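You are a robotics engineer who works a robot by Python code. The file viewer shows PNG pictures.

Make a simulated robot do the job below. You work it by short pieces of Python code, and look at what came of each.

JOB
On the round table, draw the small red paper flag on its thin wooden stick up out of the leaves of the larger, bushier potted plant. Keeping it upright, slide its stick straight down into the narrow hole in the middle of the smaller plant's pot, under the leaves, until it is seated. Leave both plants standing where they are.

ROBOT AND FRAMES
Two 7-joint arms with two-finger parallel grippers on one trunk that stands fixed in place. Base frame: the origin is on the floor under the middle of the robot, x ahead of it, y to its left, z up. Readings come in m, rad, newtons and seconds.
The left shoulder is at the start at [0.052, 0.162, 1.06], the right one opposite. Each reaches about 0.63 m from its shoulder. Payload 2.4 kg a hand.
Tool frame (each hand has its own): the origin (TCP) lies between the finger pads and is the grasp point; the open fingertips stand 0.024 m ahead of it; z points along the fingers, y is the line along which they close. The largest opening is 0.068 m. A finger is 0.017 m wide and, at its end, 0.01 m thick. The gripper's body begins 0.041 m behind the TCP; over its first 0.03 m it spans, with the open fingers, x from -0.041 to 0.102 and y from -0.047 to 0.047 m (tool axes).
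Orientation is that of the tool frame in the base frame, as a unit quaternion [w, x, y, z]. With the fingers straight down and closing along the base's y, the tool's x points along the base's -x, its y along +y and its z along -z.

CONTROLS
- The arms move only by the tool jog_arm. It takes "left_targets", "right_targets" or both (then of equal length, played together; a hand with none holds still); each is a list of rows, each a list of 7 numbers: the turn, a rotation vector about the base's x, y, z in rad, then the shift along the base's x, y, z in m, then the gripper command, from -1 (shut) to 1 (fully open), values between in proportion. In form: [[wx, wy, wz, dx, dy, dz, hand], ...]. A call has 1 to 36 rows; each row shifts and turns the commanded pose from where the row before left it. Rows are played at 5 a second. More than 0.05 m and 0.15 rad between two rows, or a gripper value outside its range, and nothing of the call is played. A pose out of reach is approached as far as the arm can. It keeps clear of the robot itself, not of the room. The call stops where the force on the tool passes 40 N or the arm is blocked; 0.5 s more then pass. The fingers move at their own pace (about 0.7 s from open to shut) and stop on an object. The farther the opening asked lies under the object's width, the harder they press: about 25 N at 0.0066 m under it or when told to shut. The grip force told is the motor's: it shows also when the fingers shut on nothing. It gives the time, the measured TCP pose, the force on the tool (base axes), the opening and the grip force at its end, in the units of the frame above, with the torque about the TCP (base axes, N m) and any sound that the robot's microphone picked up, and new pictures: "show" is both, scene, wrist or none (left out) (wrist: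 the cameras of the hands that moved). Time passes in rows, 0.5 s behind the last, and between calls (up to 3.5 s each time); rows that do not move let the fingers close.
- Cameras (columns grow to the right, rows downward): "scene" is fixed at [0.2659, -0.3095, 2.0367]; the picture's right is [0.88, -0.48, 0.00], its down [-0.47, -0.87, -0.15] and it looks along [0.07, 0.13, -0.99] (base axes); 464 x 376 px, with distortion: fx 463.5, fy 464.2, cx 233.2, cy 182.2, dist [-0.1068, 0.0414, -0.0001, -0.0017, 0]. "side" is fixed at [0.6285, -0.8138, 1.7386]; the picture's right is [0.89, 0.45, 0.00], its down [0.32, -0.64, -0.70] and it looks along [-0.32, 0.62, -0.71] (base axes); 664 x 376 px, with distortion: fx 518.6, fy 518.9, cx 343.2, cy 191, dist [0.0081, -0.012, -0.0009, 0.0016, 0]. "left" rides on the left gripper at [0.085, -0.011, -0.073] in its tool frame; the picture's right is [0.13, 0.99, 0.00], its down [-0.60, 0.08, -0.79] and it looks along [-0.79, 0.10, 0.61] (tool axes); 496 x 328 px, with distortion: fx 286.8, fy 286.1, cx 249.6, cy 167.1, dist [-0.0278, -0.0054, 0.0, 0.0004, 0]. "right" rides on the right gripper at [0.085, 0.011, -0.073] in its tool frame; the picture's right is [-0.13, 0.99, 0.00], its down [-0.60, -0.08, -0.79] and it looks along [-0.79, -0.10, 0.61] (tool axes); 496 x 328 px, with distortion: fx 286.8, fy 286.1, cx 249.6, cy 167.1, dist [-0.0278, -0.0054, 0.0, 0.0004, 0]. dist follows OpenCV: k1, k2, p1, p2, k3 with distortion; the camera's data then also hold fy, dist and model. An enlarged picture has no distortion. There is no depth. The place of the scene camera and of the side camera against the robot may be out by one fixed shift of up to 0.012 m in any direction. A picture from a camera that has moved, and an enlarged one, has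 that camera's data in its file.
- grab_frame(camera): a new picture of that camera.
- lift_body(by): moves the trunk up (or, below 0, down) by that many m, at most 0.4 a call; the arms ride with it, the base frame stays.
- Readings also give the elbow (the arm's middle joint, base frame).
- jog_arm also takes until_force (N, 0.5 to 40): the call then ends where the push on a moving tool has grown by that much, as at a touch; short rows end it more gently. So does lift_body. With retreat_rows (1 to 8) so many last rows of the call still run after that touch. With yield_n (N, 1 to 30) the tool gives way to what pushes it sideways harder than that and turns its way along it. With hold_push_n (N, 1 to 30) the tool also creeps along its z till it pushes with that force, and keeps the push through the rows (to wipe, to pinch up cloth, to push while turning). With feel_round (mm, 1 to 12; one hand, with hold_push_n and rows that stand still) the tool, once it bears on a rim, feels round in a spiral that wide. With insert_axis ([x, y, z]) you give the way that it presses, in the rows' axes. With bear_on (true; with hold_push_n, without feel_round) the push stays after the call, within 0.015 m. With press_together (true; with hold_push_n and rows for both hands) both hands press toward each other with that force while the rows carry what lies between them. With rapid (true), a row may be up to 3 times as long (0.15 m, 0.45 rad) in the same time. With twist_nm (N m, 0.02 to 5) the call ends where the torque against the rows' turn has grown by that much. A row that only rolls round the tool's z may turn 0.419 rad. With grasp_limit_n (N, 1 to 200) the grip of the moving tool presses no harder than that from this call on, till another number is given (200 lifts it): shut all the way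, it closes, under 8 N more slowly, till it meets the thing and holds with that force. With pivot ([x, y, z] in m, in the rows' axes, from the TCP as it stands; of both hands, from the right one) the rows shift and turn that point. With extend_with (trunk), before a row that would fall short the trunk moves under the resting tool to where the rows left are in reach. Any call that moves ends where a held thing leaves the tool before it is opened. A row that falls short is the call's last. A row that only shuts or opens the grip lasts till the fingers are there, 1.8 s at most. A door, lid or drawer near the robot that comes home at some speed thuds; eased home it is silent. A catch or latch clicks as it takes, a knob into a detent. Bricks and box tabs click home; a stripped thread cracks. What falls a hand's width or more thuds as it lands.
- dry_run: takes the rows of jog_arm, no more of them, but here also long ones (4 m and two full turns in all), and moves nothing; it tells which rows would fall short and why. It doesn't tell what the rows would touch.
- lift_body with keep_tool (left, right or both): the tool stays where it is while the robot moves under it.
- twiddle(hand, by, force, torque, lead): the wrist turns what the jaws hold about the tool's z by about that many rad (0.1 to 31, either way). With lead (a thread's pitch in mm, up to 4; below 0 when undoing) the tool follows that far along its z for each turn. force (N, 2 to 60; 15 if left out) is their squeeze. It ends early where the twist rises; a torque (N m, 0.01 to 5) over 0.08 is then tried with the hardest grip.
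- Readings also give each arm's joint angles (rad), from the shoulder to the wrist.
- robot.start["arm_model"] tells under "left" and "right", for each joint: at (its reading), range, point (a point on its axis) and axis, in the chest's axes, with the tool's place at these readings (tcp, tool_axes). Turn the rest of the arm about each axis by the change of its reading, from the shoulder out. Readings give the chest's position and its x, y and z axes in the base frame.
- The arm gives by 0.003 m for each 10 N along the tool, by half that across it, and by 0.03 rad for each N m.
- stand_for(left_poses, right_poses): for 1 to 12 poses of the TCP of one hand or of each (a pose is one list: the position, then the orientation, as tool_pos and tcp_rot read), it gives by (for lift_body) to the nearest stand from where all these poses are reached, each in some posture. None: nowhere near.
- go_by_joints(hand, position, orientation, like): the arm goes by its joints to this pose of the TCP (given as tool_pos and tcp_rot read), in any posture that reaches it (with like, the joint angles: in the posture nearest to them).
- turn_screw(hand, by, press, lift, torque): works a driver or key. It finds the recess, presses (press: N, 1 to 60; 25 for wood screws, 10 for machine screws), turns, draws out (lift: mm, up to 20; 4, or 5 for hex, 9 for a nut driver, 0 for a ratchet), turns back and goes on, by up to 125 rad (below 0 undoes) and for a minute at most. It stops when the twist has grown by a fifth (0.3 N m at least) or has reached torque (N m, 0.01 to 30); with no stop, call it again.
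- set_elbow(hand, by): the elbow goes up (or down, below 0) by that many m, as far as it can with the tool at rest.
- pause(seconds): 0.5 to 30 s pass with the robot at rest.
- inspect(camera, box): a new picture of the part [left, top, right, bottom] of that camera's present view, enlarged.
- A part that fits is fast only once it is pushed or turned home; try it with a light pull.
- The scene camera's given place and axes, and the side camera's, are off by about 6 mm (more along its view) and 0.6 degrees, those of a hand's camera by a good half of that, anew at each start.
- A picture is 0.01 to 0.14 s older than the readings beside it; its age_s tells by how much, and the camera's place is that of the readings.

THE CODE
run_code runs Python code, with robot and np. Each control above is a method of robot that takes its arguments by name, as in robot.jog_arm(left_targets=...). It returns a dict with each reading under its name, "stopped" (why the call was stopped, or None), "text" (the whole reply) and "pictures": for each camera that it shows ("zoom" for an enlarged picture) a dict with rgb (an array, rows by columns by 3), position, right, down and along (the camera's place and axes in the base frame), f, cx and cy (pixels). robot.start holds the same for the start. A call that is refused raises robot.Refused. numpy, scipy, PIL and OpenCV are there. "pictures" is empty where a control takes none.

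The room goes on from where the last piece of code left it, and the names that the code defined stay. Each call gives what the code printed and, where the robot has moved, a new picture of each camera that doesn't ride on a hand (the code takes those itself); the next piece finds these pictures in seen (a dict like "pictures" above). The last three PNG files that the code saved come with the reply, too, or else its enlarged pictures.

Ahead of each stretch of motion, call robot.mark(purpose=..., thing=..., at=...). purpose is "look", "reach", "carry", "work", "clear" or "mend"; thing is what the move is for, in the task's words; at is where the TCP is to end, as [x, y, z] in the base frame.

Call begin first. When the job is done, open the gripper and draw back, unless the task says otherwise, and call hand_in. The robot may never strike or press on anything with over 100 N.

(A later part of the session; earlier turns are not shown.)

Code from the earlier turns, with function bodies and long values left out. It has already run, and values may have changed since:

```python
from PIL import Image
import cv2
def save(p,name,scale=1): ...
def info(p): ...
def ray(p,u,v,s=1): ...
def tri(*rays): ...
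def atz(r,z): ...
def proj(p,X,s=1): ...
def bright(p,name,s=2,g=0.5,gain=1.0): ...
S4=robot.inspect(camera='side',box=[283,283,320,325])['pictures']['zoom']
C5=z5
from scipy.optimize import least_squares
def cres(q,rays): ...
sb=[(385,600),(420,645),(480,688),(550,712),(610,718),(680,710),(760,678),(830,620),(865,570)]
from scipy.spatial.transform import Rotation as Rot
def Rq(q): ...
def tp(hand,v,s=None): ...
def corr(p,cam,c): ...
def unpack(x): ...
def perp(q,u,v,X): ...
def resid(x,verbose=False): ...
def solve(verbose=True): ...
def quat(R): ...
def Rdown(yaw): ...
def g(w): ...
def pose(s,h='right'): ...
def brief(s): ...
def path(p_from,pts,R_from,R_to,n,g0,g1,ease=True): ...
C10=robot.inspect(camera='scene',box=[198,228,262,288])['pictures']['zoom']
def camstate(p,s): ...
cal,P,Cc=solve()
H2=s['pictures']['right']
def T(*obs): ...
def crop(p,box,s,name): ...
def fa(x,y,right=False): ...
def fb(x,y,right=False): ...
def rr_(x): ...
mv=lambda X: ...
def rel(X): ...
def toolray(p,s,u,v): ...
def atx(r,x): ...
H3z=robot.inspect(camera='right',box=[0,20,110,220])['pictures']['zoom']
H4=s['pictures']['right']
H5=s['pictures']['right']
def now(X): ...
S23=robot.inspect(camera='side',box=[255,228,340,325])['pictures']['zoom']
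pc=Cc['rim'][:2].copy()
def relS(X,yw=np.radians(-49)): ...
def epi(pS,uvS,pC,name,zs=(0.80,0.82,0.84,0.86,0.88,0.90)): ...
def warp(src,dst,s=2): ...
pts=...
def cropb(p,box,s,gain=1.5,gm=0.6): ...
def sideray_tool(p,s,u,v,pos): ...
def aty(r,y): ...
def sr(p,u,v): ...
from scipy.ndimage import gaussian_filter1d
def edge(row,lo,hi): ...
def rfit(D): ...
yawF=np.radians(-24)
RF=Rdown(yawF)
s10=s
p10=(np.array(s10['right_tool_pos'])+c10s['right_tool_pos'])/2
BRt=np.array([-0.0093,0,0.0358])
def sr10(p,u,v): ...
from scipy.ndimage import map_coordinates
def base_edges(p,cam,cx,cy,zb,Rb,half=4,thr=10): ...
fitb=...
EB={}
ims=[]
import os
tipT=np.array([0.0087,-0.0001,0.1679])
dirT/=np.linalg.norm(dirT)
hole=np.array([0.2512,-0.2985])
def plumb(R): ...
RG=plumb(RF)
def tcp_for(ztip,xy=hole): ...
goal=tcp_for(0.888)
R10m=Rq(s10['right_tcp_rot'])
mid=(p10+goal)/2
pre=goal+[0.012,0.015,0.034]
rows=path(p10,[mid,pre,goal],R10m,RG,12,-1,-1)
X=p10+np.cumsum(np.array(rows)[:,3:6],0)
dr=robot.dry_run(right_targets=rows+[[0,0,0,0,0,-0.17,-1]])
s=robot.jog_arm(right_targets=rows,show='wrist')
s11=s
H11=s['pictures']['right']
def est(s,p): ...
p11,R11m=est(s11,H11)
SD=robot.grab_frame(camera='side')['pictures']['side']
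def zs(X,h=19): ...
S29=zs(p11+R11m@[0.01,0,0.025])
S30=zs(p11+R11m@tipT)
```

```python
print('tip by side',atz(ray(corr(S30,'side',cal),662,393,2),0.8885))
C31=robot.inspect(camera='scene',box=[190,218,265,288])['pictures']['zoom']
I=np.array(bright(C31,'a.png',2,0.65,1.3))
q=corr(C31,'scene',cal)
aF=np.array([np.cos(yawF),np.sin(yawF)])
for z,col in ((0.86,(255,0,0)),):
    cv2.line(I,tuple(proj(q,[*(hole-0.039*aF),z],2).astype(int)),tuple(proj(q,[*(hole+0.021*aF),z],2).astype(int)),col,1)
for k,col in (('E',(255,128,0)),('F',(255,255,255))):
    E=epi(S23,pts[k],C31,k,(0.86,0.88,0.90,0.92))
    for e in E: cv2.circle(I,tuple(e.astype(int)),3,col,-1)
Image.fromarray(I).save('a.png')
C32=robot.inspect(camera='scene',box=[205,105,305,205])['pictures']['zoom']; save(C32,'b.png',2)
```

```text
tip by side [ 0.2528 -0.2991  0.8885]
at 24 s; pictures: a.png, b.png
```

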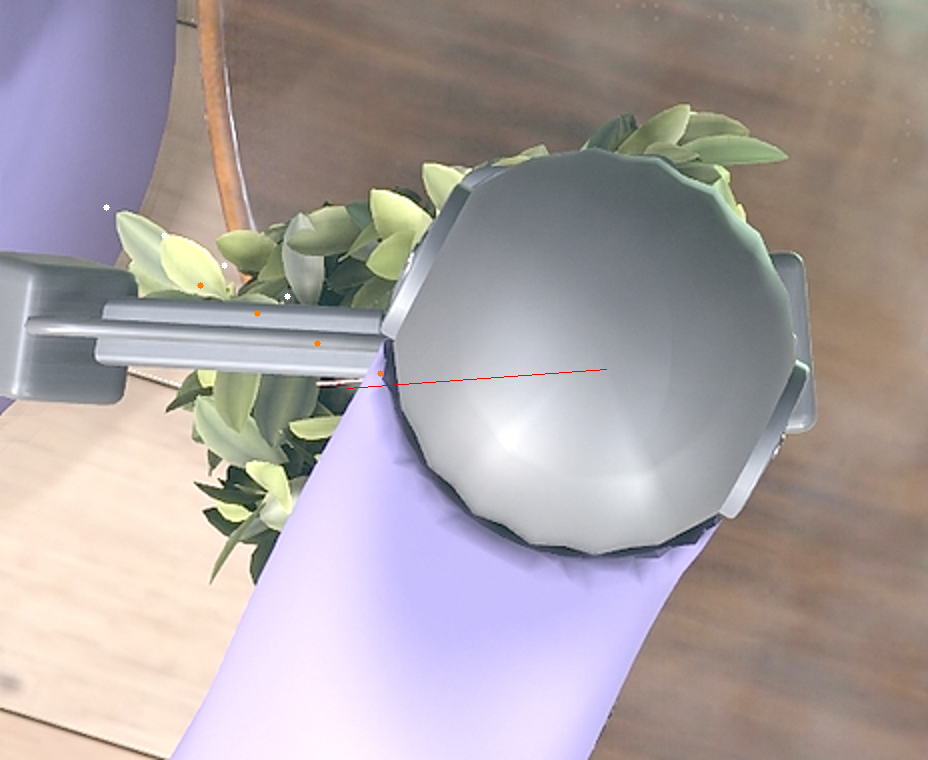

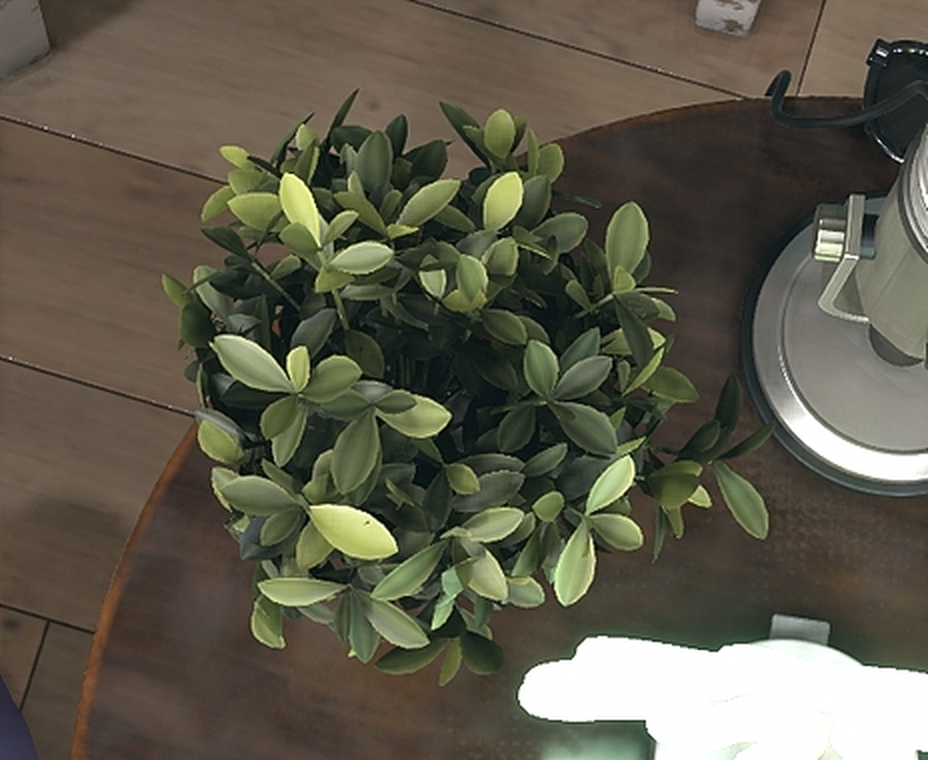

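```python
robot.mark(purpose='carry',thing='small red paper flag',at=tcp_for(0.791).round(4).tolist())
dz=np.array([0.006,0.012,0.017,0.019,0.018,0.013,0.008,0.0045]); k=np.array([0.4,0.4,0.2,0,0,0,0,0])
rows=[[0.004*k[i],0,0,-0.0018*k[i],-0.0002*k[i],-dz[i],-1] for i in range(8)]
s=robot.jog_arm(right_targets=rows,show='wrist'); brief(s); s12=s
H12=s['pictures']['right']; p12,R12m=est(s12,H12)
S31=zs(p12+R12m@[0.01,0,0.025]); S32=zs([*hole,0.78])
save(H12,'a.png',2); save(S31,'b.png',2)
I=np.array(bright(S32,'c.png',2,0.65,1.5)); q=corr(S32,'side',cal)
for z in (0.776,0.791,0.82): cv2.circle(I,tuple(np.round(proj(q,[*hole,z],2)).astype(int)),4,(255,0,0),1); print(z,proj(q,[*hole,z],2))
Image.fromarray(I).save('c.png')
print('pred BR',proj(corr(S31,'side',cal),p12+R12m@BRt,2),'pred tip',proj(q,p12+R12m@tipT,2))
```

```text
{'stopped': None, 'time_s': 26.9, 'right_tool_pos': [0.2657, -0.3005, 0.9592], 'right_tcp_rot': [-0.012, 0.205, 0.979, 0.004], 'right_force': [-1.2, 1.0, 0.1], 'right_moment': [-0.03, 0.01, -0.05], 'right_grip_width': 0.0, 'right_grip_force': 22.9, 'right_joint angles': [1.824, 1.576, -1.806, 2.157, 1.552, -1.524, 0.995], 'right_elbow': [0.0641, -0.4024, 1.1398], "right joints allow a turn about the tool's z of": [1.92, -4.014], 'chest position': [0.0248, -0.0008, 1.1422]}
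tcp [0.2657, -0.3005, 0.9592] [ 0.2642 -0.3004  0.9584] tip [ 0.2533 -0.2949  0.7912] dir [-0.0001  0.0039 -1.    ]
0.776 [686.0334 409.2328]
0.791 [676.7743 331.7403]
0.82 [658.3503 177.5437]
pred BR [788.7007 570.263 ] pred tip [710.3508 313.2954]
at 27 s; pictures: scene, side, a.png, b.png, c.png
```

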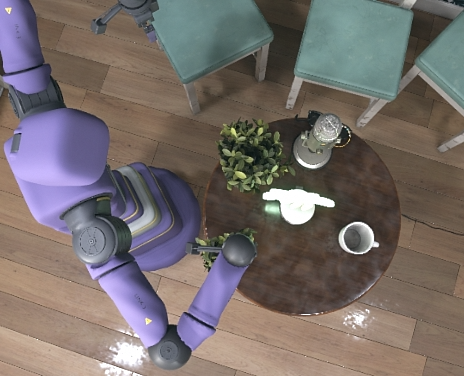

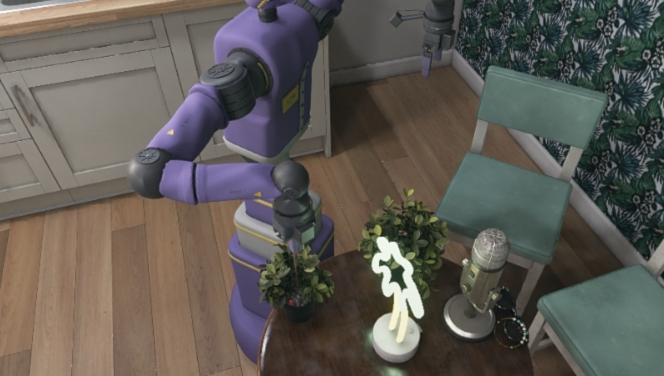

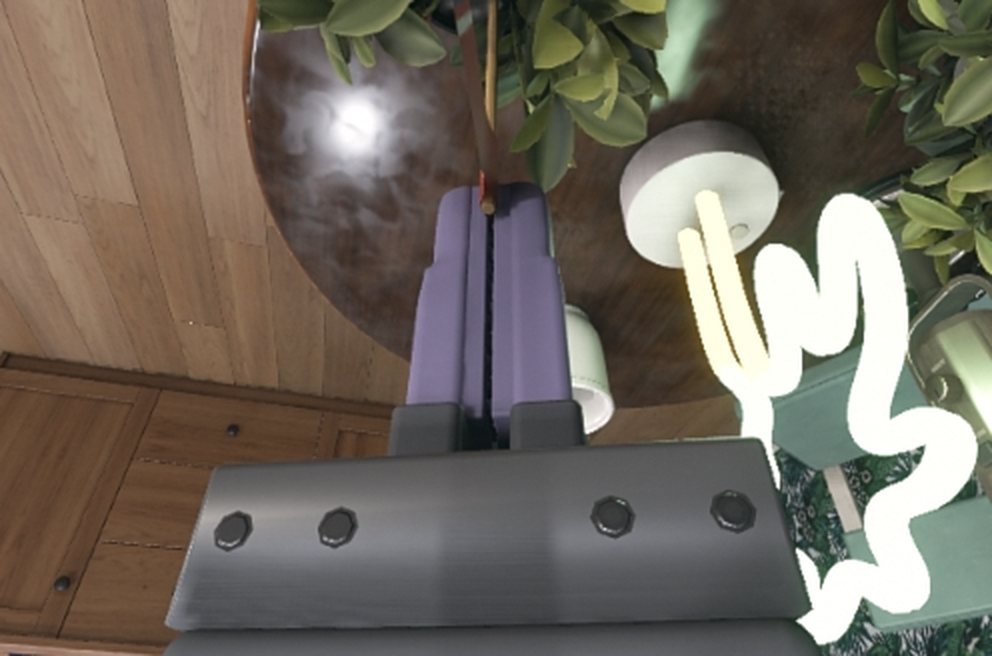

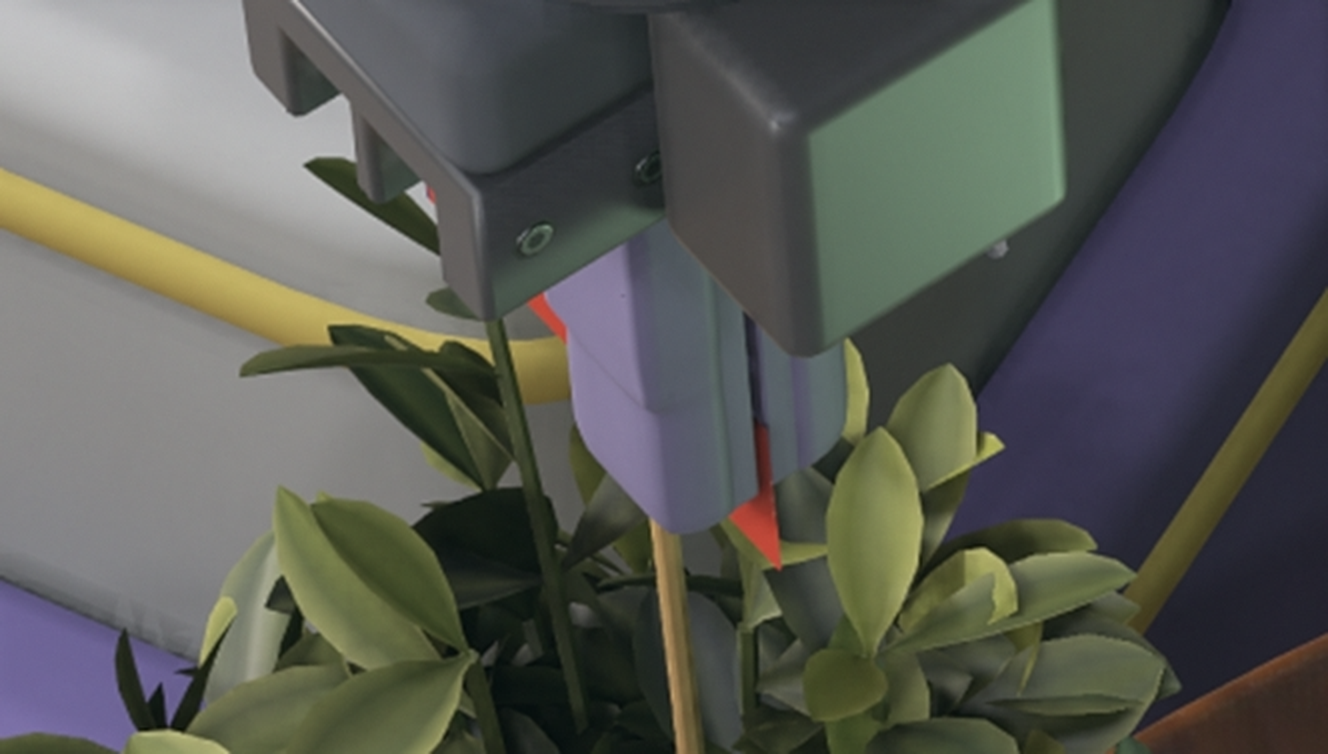

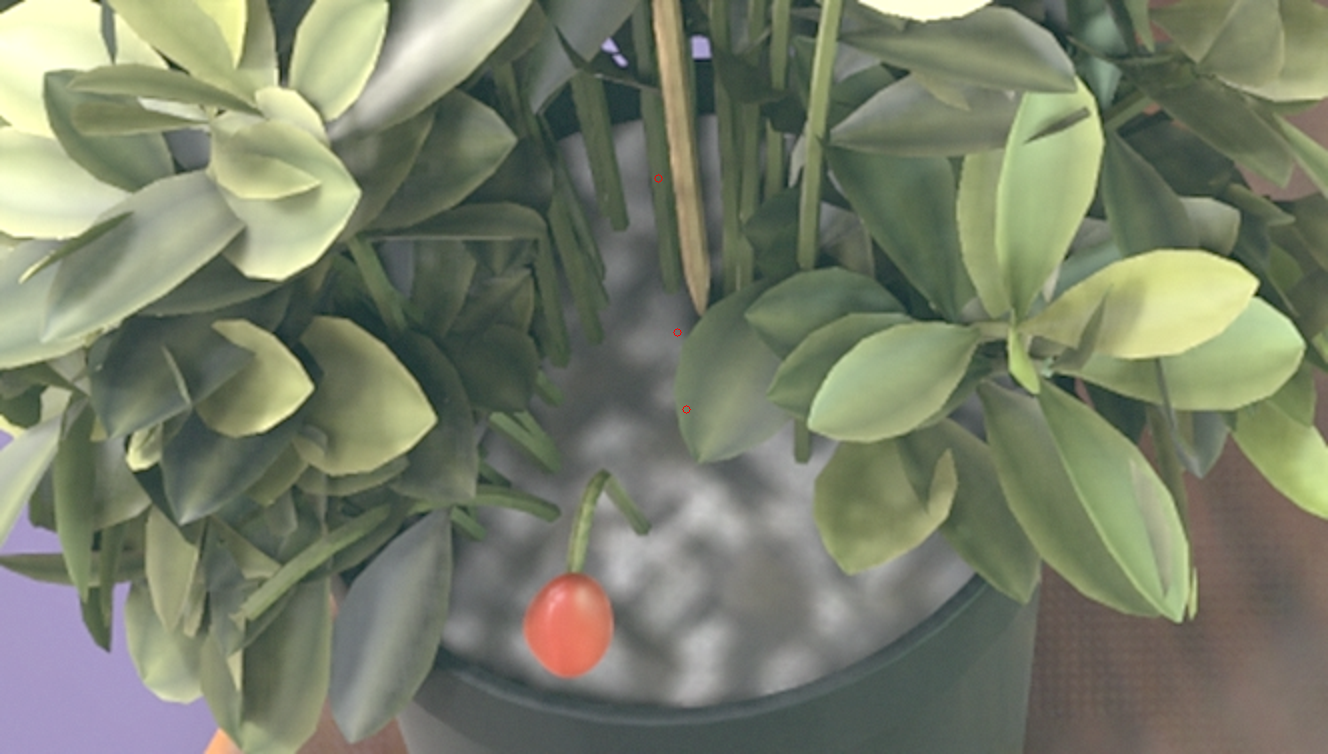

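```python
tS=atz(ray(corr(S32,'side',cal),702,313,2),0.7912); print('tip by side',tS)
e=hole-tS[:2]; print(e)
robot.mark(purpose='carry',thing='small red paper flag',at=tcp_for(0.781).round(4).tolist())
rx=-0.002; e2=e-np.array([0,rx*0.168])
rows=[[rx*k,0,0,e2[0]*k,e2[1]*k,-z,-1] for k,z in ((0.5,0.002),(0.5,0.003),(0,0.003),(0,0.002))]
s=robot.jog_arm(right_targets=rows,until_force=2.5,show='wrist'); brief(s); s13=s
H13=s['pictures']['right']; p13,R13m=est(s13,H13)
def look(p_,R_,s_):
    Sa=zs(p_+R_@[0.01,0,0.025]); Sb=zs([*hole,0.78])
    save(Sa,'b.png',2)
    I=np.array(bright(Sb,'c.png',2,0.65,1.5)); q=corr(Sb,'side',cal); zt=(p_+R_@tipT)[2]
    for z in (0.776,zt,0.80,0.82,0.84): cv2.circle(I,tuple(np.round(proj(q,[*hole,z],2)).astype(int)),4,(255,0,0),1); print(round(z,4),proj(q,[*hole,z],2))
    Image.fromarray(I).save('c.png')
    print('pred BR',proj(corr(Sa,'side',cal),p_+R_@BRt,2),'pred tip',proj(q,p_+R_@tipT,2)); return Sa,Sb
S33,S34=look(p13,R13m,s13)
```

```text
tip by side [ 0.2525 -0.2954  0.7912]
[-0.0013 -0.0031]
{'stopped': None, 'time_s': 28.1, 'right_tool_pos': [0.2599, -0.3056, 0.9479], 'right_tcp_rot': [-0.012, 0.205, 0.979, 0.004], 'right_force': [-1.1, -0.9, -0.1], 'right_moment': [0.0, 0.03, -0.01], 'right_grip_width': 0.0, 'right_grip_force': 22.3, 'right_joint angles': [1.796, 1.595, -1.824, 2.157, 1.525, -1.489, 0.977], 'right_elbow': [0.0591, -0.3999, 1.1368], "right joints allow a turn about the tool's z of": [1.92, -3.84], 'chest position': [0.0248, -0.0008, 1.1422]}
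tcp [0.2599, -0.3056, 0.9479] [ 0.2596 -0.3055  0.9481] tip [ 0.2481 -0.3     0.7804] dir [-0.0001  0.0039 -1.    ]
0.776 [686.0334 409.2328]
0.7804 [683.3667 386.9148]
0.8 [671.1314 284.5135]
0.82 [658.3503 177.5437]
0.84 [645.225  67.694]
pred BR [802.4311 575.9174] pred tip [651.3587 386.5724]
at 28 s; pictures: scene, side, b.png, c.png
```

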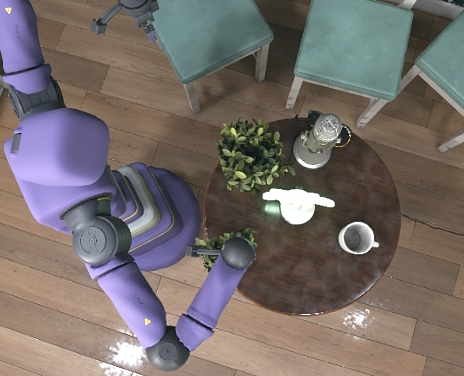

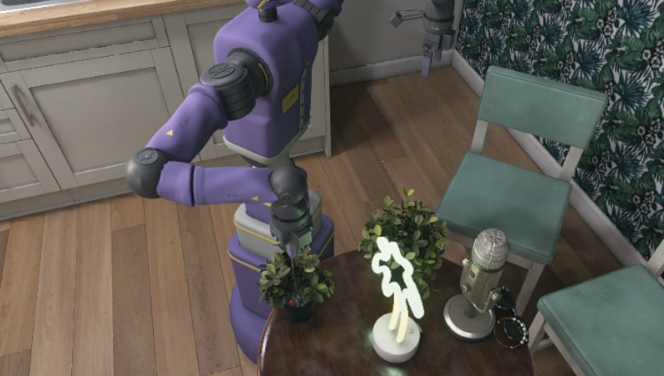

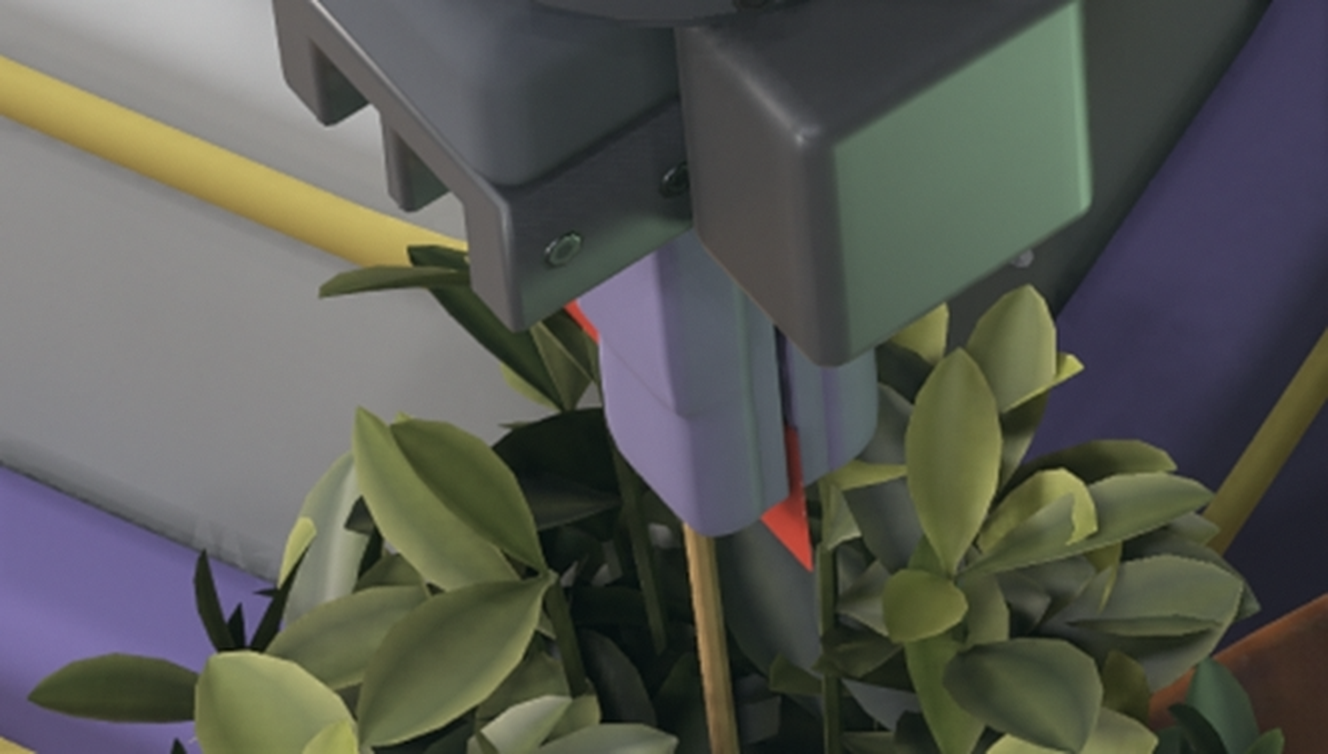

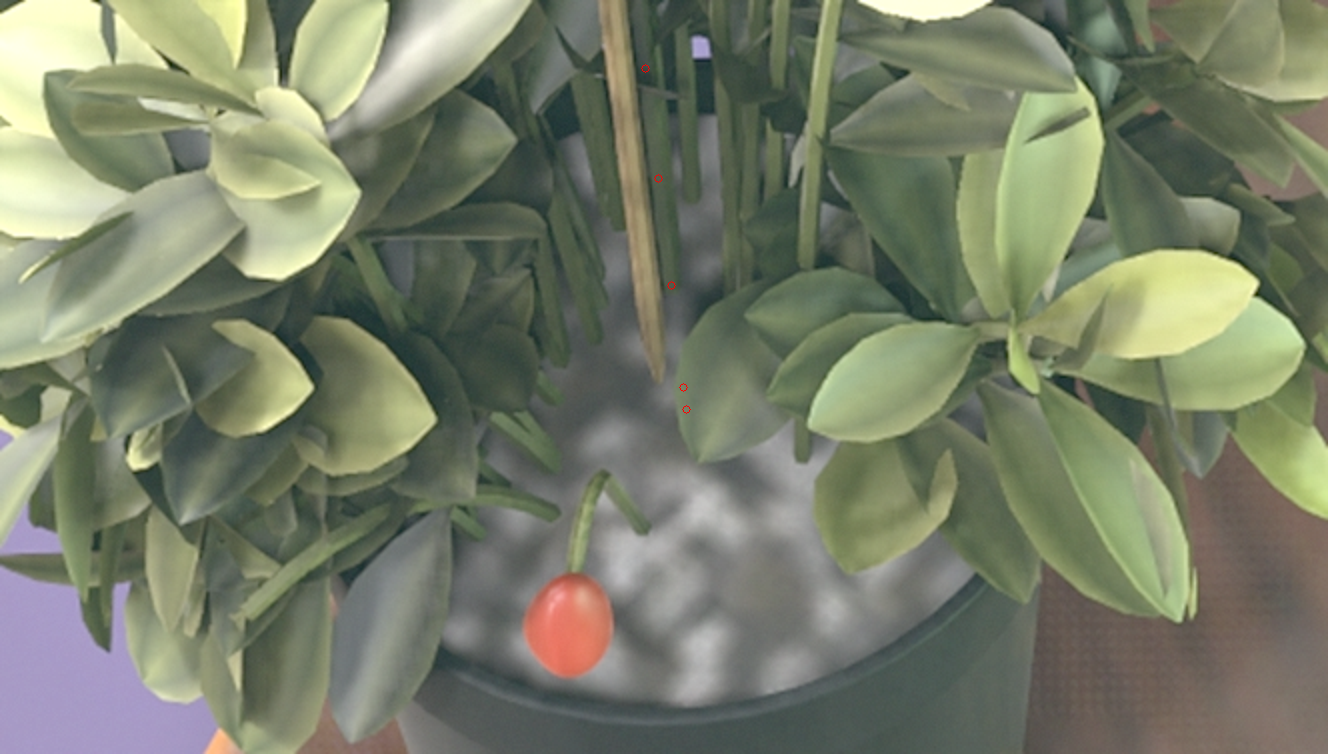

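```python
tS=atz(ray(corr(S34,'side',cal),659,383,2),0.7806); print('tip by side',tS)
e=(hole-tS[:2])*0.8; print(e)
robot.mark(purpose='carry',thing='small red paper flag',at=tcp_for(0.779).round(4).tolist())
rows=[[0,0,0,e[0]*k,e[1]*k,-z,-1] for k,z in ((0.6,0.0005),(0.4,0.001))]
s=robot.jog_arm(right_targets=rows,until_force=2.5,show='wrist'); brief(s); s14=s
H14=s['pictures']['right']; p14,R14m=est(s14,H14)
S35,S36=look(p14,R14m,s14)
```

```text
tip by side [ 0.2487 -0.2995  0.7806]
[0.002  0.0008]
{'stopped': None, 'time_s': 28.8, 'right_tool_pos': [0.2638, -0.3051, 0.9459], 'right_tcp_rot': [-0.012, 0.205, 0.979, 0.004], 'right_force': [-0.8, 0.2, 0.4], 'right_moment': [0.01, -0.02, 0.01], 'right_grip_width': 0.0, 'right_grip_force': 22.8, 'right_joint angles': [1.791, 1.587, -1.827, 2.15, 1.522, -1.482, 0.979], 'right_elbow': [0.0651, -0.404, 1.1373], "right joints allow a turn about the tool's z of": [1.92, -3.84], 'chest position': [0.0249, -0.0008, 1.1422]}
tcp [0.2638, -0.3051, 0.9459] [ 0.2629 -0.304   0.9464] tip [ 0.2517 -0.299   0.7785] dir [-0.0001  0.0039 -1.    ]
0.776 [686.0334 409.2328]
0.7785 [684.5027 396.4217]
0.8 [671.1314 284.5135]
0.82 [658.3503 177.5437]
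0.84 [645.225  67.694]
pred BR [801.0095 573.5406] pred tip [685.914  401.8927]
at 29 s; pictures: scene, side, b.png, c.png
```

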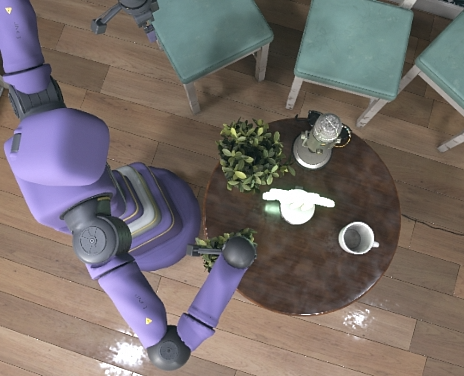

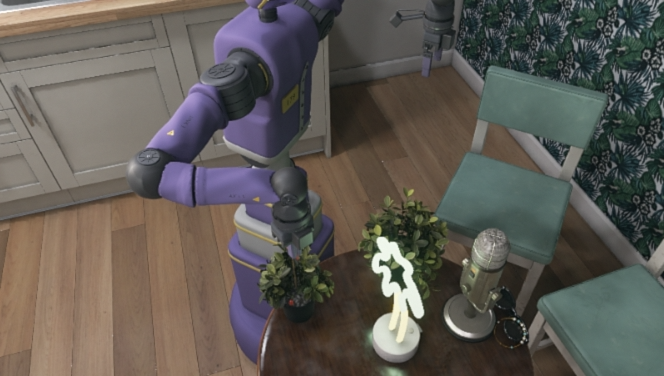

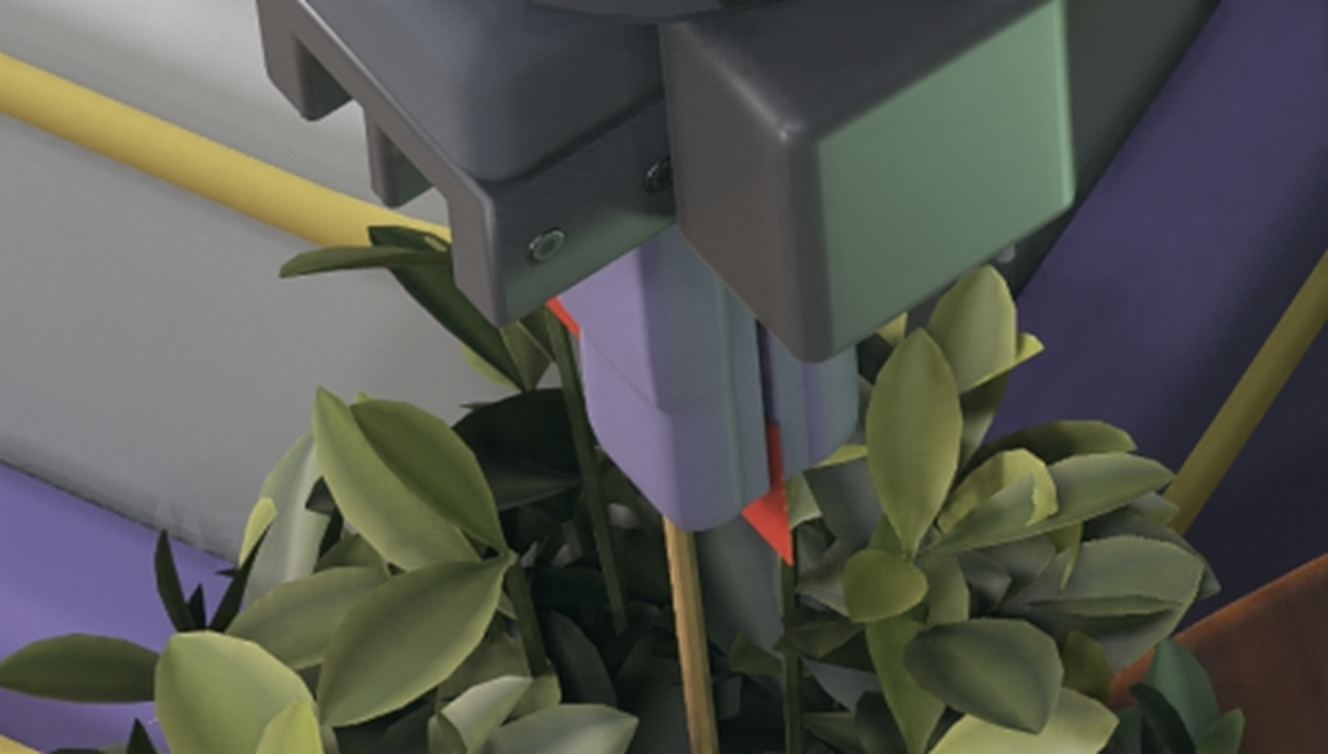

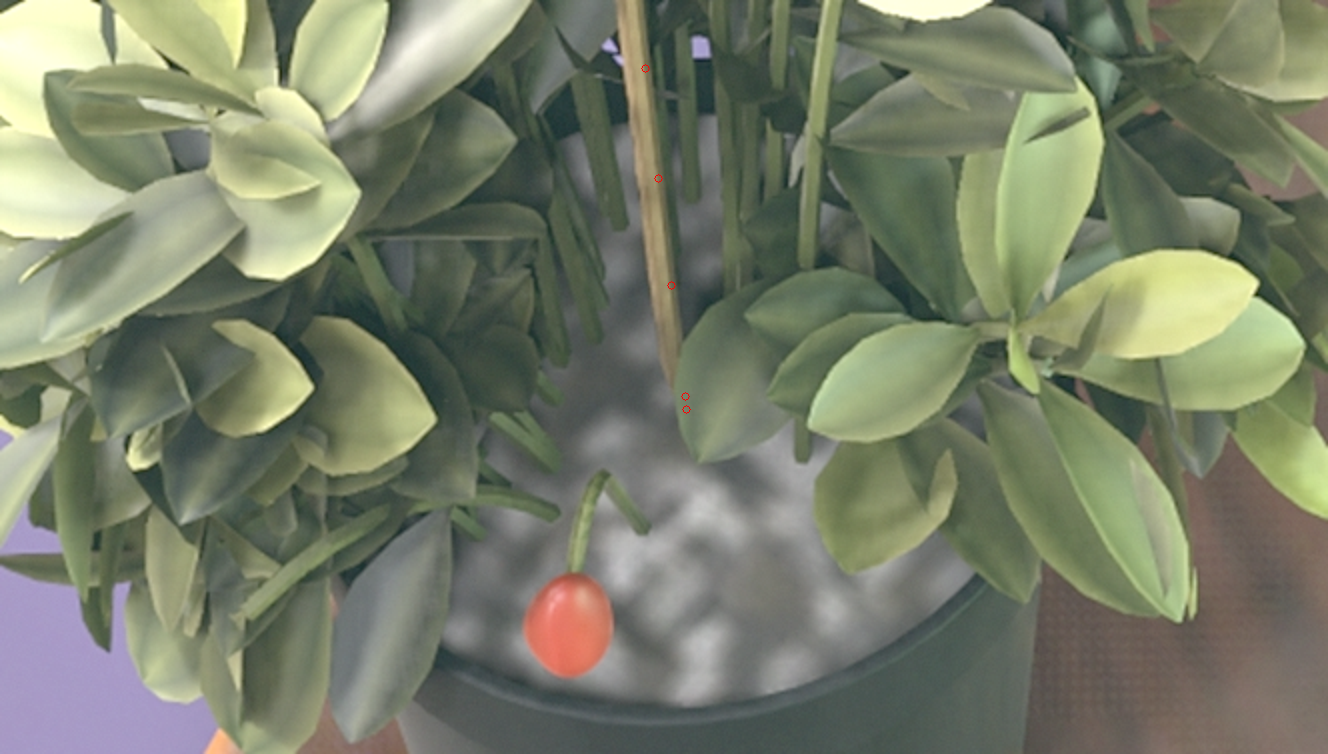

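```python
robot.mark(purpose='work',thing='small red paper flag',at=tcp_for(0.726).round(4).tolist())
rows=[[0,0,0,0.0002,0.0002,-0.0015,-1]]+[[0,0,0,0,0,-0.0015,-1]]*5+[[0,0,0,0,0,-0.002,-1]]*5
s=robot.jog_arm(right_targets=rows,until_force=2.0,show='wrist'); brief(s); s15=s
H15=s['pictures']['right']; p15,R15m=est(s15,H15)
S37,S38=look(p15,R15m,s15)
R25=robot.inspect(camera='right',box=[190,0,310,130])['pictures']['zoom']; bright(R25,'a.png',2,0.7,1.3)
```

```text
{'stopped': None, 'time_s': 31.4, 'right_tool_pos': [0.263, -0.3043, 0.927], 'right_tcp_rot': [-0.011, 0.205, 0.979, 0.005], 'right_force': [0.0, -0.5, -0.2], 'right_moment': [0.0, -0.06, -0.01], 'right_grip_width': 0.0, 'right_grip_force': 22.6, 'right_joint angles': [1.738, 1.571, -1.862, 2.135, 1.477, -1.403, 0.983], 'right_elbow': [0.0643, -0.4017, 1.1344], "right joints allow a turn about the tool's z of": [1.92, -3.84], 'chest position': [0.0249, -0.0008, 1.1422]}
tcp [0.263, -0.3043, 0.927] [ 0.2622 -0.3036  0.926 ] tip [ 0.2513 -0.2982  0.7588] dir [ 0.0023  0.0054 -1.    ]
0.776 [686.0334 409.2328]
0.7588 [696.4124 496.098 ]
0.8 [671.1314 284.5135]
0.82 [658.3503 177.5437]
0.84 [645.225  67.694]
pred BR [791.3116 565.7079] pred tip [698.955  494.1856]
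at 31 s; pictures: scene, side, b.png, c.png, a.png
```

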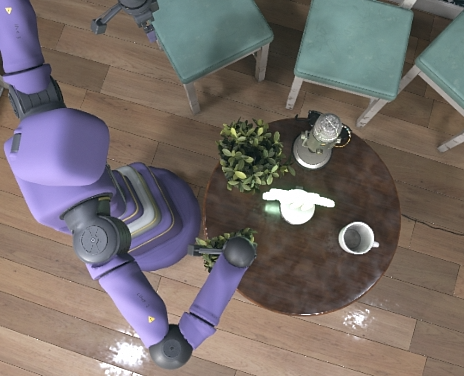

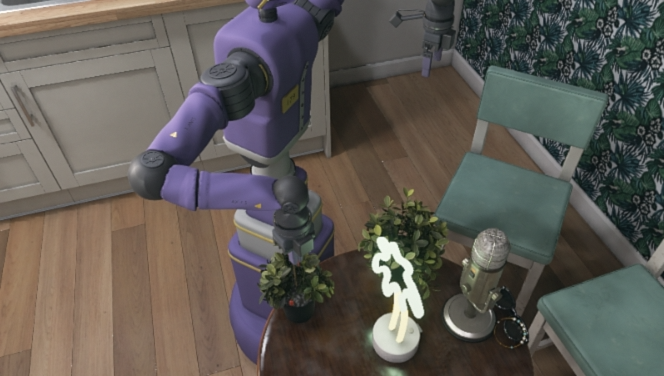

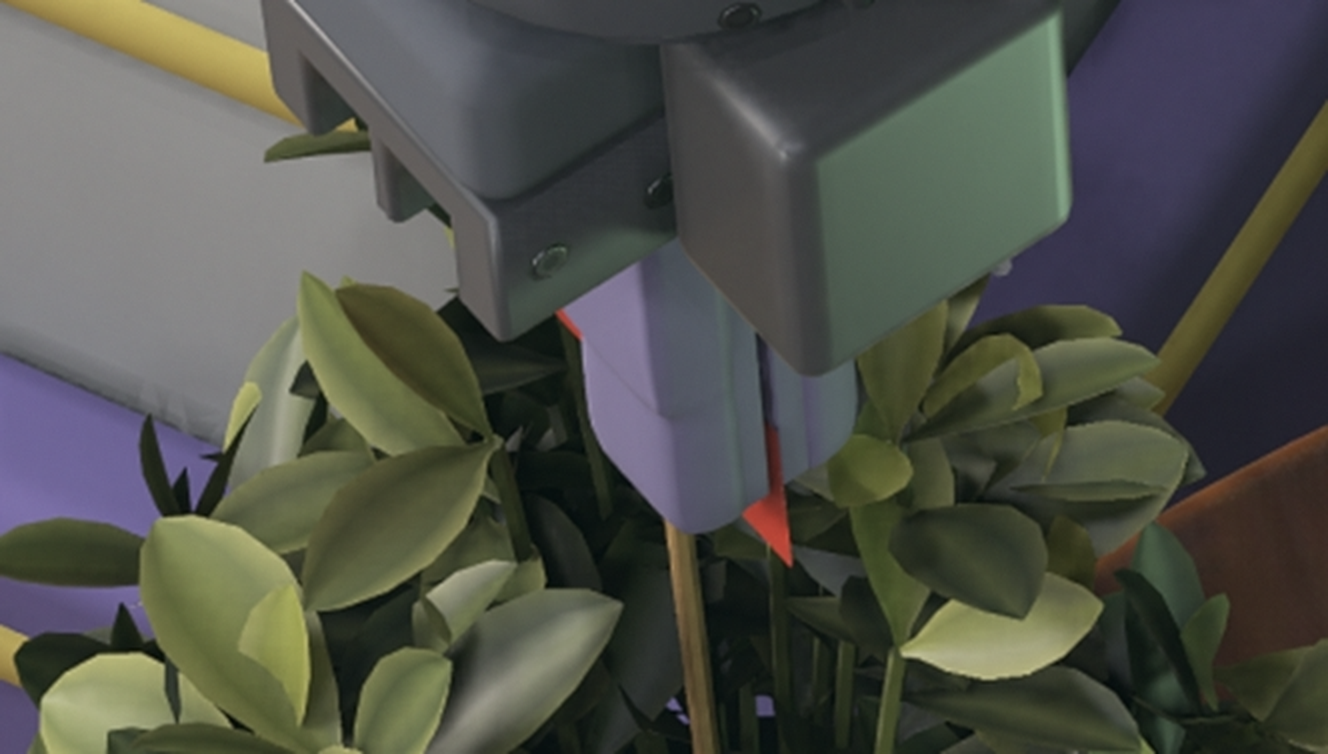

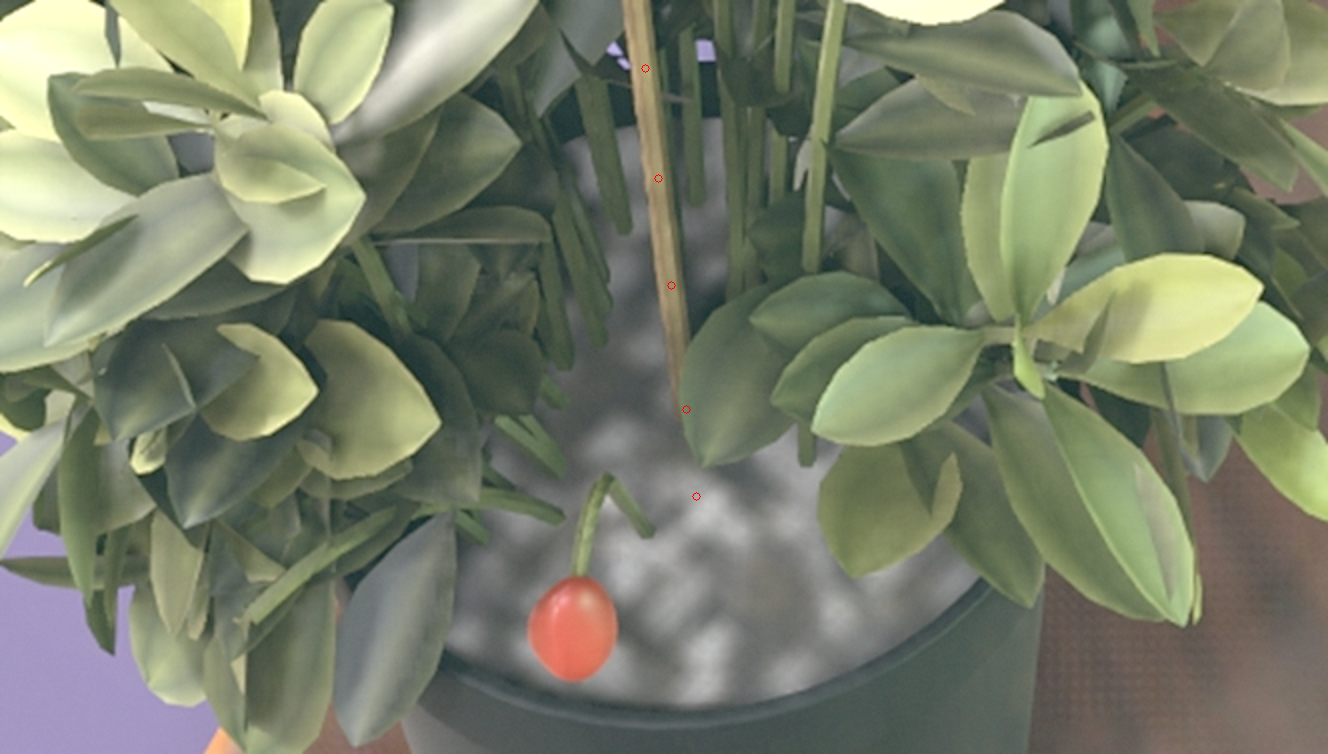

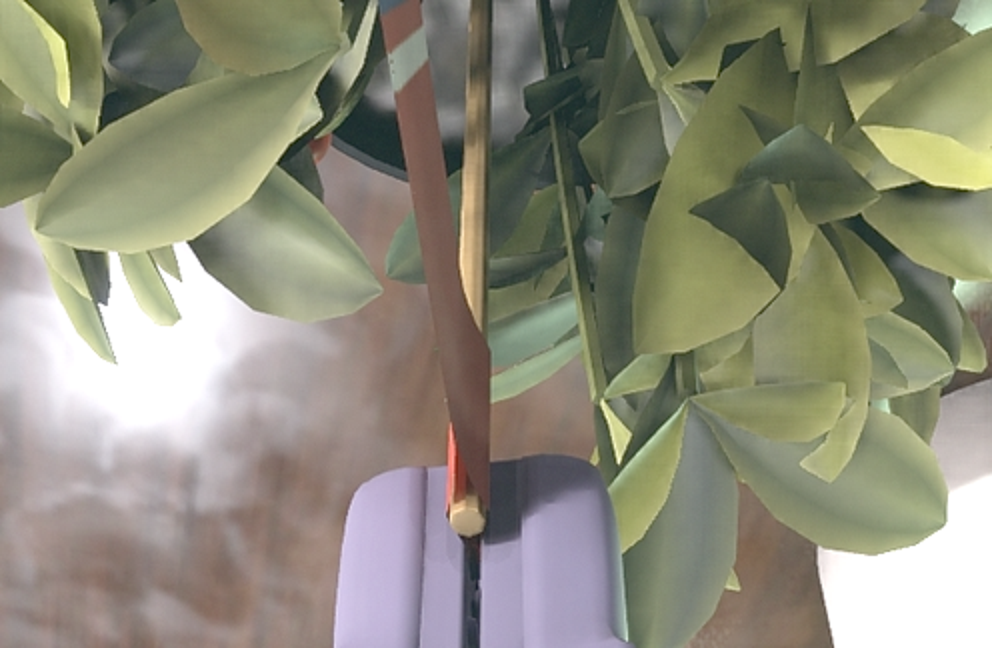

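```python
def toT(X): return np.round(R15m.T@(X-p15)*1000,1)
X,e=T(('right',R25,382,291),('side',S37,621,604)); print('B',toT(X),X,e)
for nm,uv in (('B edge',(320,320)),('B edge2',(340,225))): print(nm,toT(atz(ray(corr(R25,'right',cal),*uv,2),0.869)))
for nm,r_,s_ in (('D',(600,403),(903,650)),('G',(690,400),(905,442)),('Gleaf',(612,500),(915,620)),('Gleaf2',(605,395),(830,470)),('yl',(636,352),(830,470))):
    X,e=T(('right',R25,*r_),('side',S37,*s_)); print(nm,toT(X),X,np.round(e[0]*1000,1))
for nm,uv in (('a',(636,352)),('b',(605,395)),('c',(610,490))):
    print(nm,[toT(atz(ray(corr(R25,'right',cal),*uv,2),z)) for z in (0.86,0.87,0.88)])
```

```text
B [ 8.  -9.6 53.3] [ 0.2504 -0.3088  0.8733] [0.000178878895725386, 0.0001788788957254551]
B edge [  3.  -17.1  57.5]
B edge2 [ 12.7 -12.9  57.7]
D [-11.4  10.8  58.4] [ 0.2763 -0.2979  0.8679] 0.1
G [-0.6 19.7 42.3] [ 0.2702 -0.2856  0.8843] 0.4
Gleaf [-15.6  10.6  47.5] [ 0.2802 -0.2998  0.8786] 0.6
Gleaf2 [ 1.3 11.7 42. ] [ 0.2653 -0.2922  0.8846] 0.4
yl [ 3.4 14.  45.7] [ 0.2643 -0.2891  0.8809] 0.6
a [array([-11. ,  15.1,  66.3]), array([-4.2, 14.8, 56.5]), array([ 2.5, 14.6, 46.6])]
b [array([-16.1,  11.3,  66.2]), array([-9. , 11.3, 56.3]), array([-1.9, 11.3, 46.5])]
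c [array([-29.6,  11. ,  65.9]), array([-21.5,  11. ,  56. ]), array([-13.4,  11. ,  46.2])]
at 31 s; pictures: none, as the robot has not moved
```

```python
Xg,e=T(('scene',C5,441,189),('side',S30,872,378)); print('G',toT(Xg),Xg,e)
for uv in ((812,430),(825,445),(850,443),(806,400)):
    X,e=T(('scene',C5,528,285),('side',S30,*uv)); print('tip?',uv,toT(X),X,np.round(e[0]*1000,1))
import matplotlib; matplotlib.use('Agg'); import matplotlib.pyplot as plt
# top view rectified into the tool frame at leaf height
def rect(pic,z):
    xs=np.arange(-45,65,0.15); ys=np.arange(-35,35,0.15); XX,YY=np.meshgrid(xs,ys)
    q=corr(pic,'scene',cal); W=p15[None,None]+XX[...,None]/1000*R15m[:,0]+YY[...,None]/1000*R15m[:,1]; W[...,2]=z; W[...,:2]+= (R15m[:2,2]*(p15[2]-z))-np.array([0.0006,-0.0001])
    D=W-q['position']; zc=D@q['along']; u=q['f']*(D@q['right'])/zc+q['cx']; v=q['f']*(D@q['down'])/zc+q['cy']
    return cv2.remap(np.asarray(pic['rgb']),u.astype(np.float32),v.astype(np.float32),cv2.INTER_CUBIC),[xs[0],xs[-1],ys[0],ys[-1]]
fig,ax=plt.subplots(2,1,figsize=(11,13))
for a_x,pic in zip(ax,(C5,C10)):
    I,ext=rect(pic,0.88); a_x.imshow((np.clip(I/255*1.3,0,1)**0.65),extent=ext,origin='lower')
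    a_x.plot([-8.5,8.5,8.5,-8.5,-8.5],[-10.5,-10.5,10.5,10.5,-10.5],'r'); a_x.plot([-9.3,51],[0,0],'m'); a_x.plot(11.8,0,'yo'); a_x.invert_xaxis(); a_x.grid(alpha=0.3)
plt.tight_layout(); plt.savefig('a.png',dpi=85)
S39=robot.inspect(camera='side',box=[290,248,312,274])['pictures']['zoom']; bright(S39,'b.png',2,0.6,1.5)
```

```text
G [-0.1 18.7 40.9] [ 0.2694 -0.2863  0.8857] [0.00016675617185425015, 0.00016675617185426468]
tip? (812, 430) [-9.8  5.3 27. ] [ 0.2731 -0.3027  0.8993] 0.1
tip? (825, 445) [-10.1   5.8  29.7] [ 0.2736 -0.3023  0.8965] 0.5
tip? (850, 443) [-10.8   6.8  29.9] [ 0.2746 -0.3016  0.8964] 1.7
tip? (806, 400) [-9.5  5.2 22. ] [ 0.273  -0.3027  0.9042] 0.2
Traceback (most recent call last):
  File "code52", line 5, in <module>
    import matplotlib; matplotlib.use('Agg'); import matplotlib.pyplot as plt
    ^^^^^^^^^^^^^^^^^
ModuleNotFoundError: No module named 'matplotlib'
at 31 s; pictures: none, as the robot has not moved
```

```python
def rect(pic,z,res=0.1):
    xs=np.arange(60,-40,-res); ys=np.arange(30,-30,-res); XX,YY=np.meshgrid(xs,ys)
    q=corr(pic,'scene',cal); W=p15[None,None]+XX[...,None]/1000*R15m[:,0]+YY[...,None]/1000*R15m[:,1]; W[...,2]=z; W[...,:2]+= (R15m[:2,2]*(p15[2]-z))-np.array([0.0006,-0.0001])
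    D=W-q['position']; zc=D@q['along']; u=q['f']*(D@q['right'])/zc+q['cx']; v=q['f']*(D@q['down'])/zc+q['cy']
    I=cv2.remap(np.asarray(pic['rgb']),u.astype(np.float32),v.astype(np.float32),cv2.INTER_CUBIC)
    return (np.clip(I/255*1.3,0,1)**0.65*255).astype(np.uint8)
px=lambda x,y:(int(round((60-x)*10)),int(round((30-y)*10)))
outs=[]
for pic in (C5,C10):
    I=rect(pic,0.885)
    cv2.rectangle(I,px(-8.5,-10.5),px(8.5,10.5),(255,0,0),1); cv2.line(I,px(-9.3,0),px(51,0),(255,0,255),1); cv2.circle(I,px(11.8,0),13,(255,255,0),1)
    outs.append(I)
Image.fromarray(np.vstack(outs)).save('a.png')
S39=robot.inspect(camera='side',box=[290,248,312,274])['pictures']['zoom']; bright(S39,'b.png',2,0.6,1.5)
```

```text
at 31 s; pictures: a.png, b.png
```

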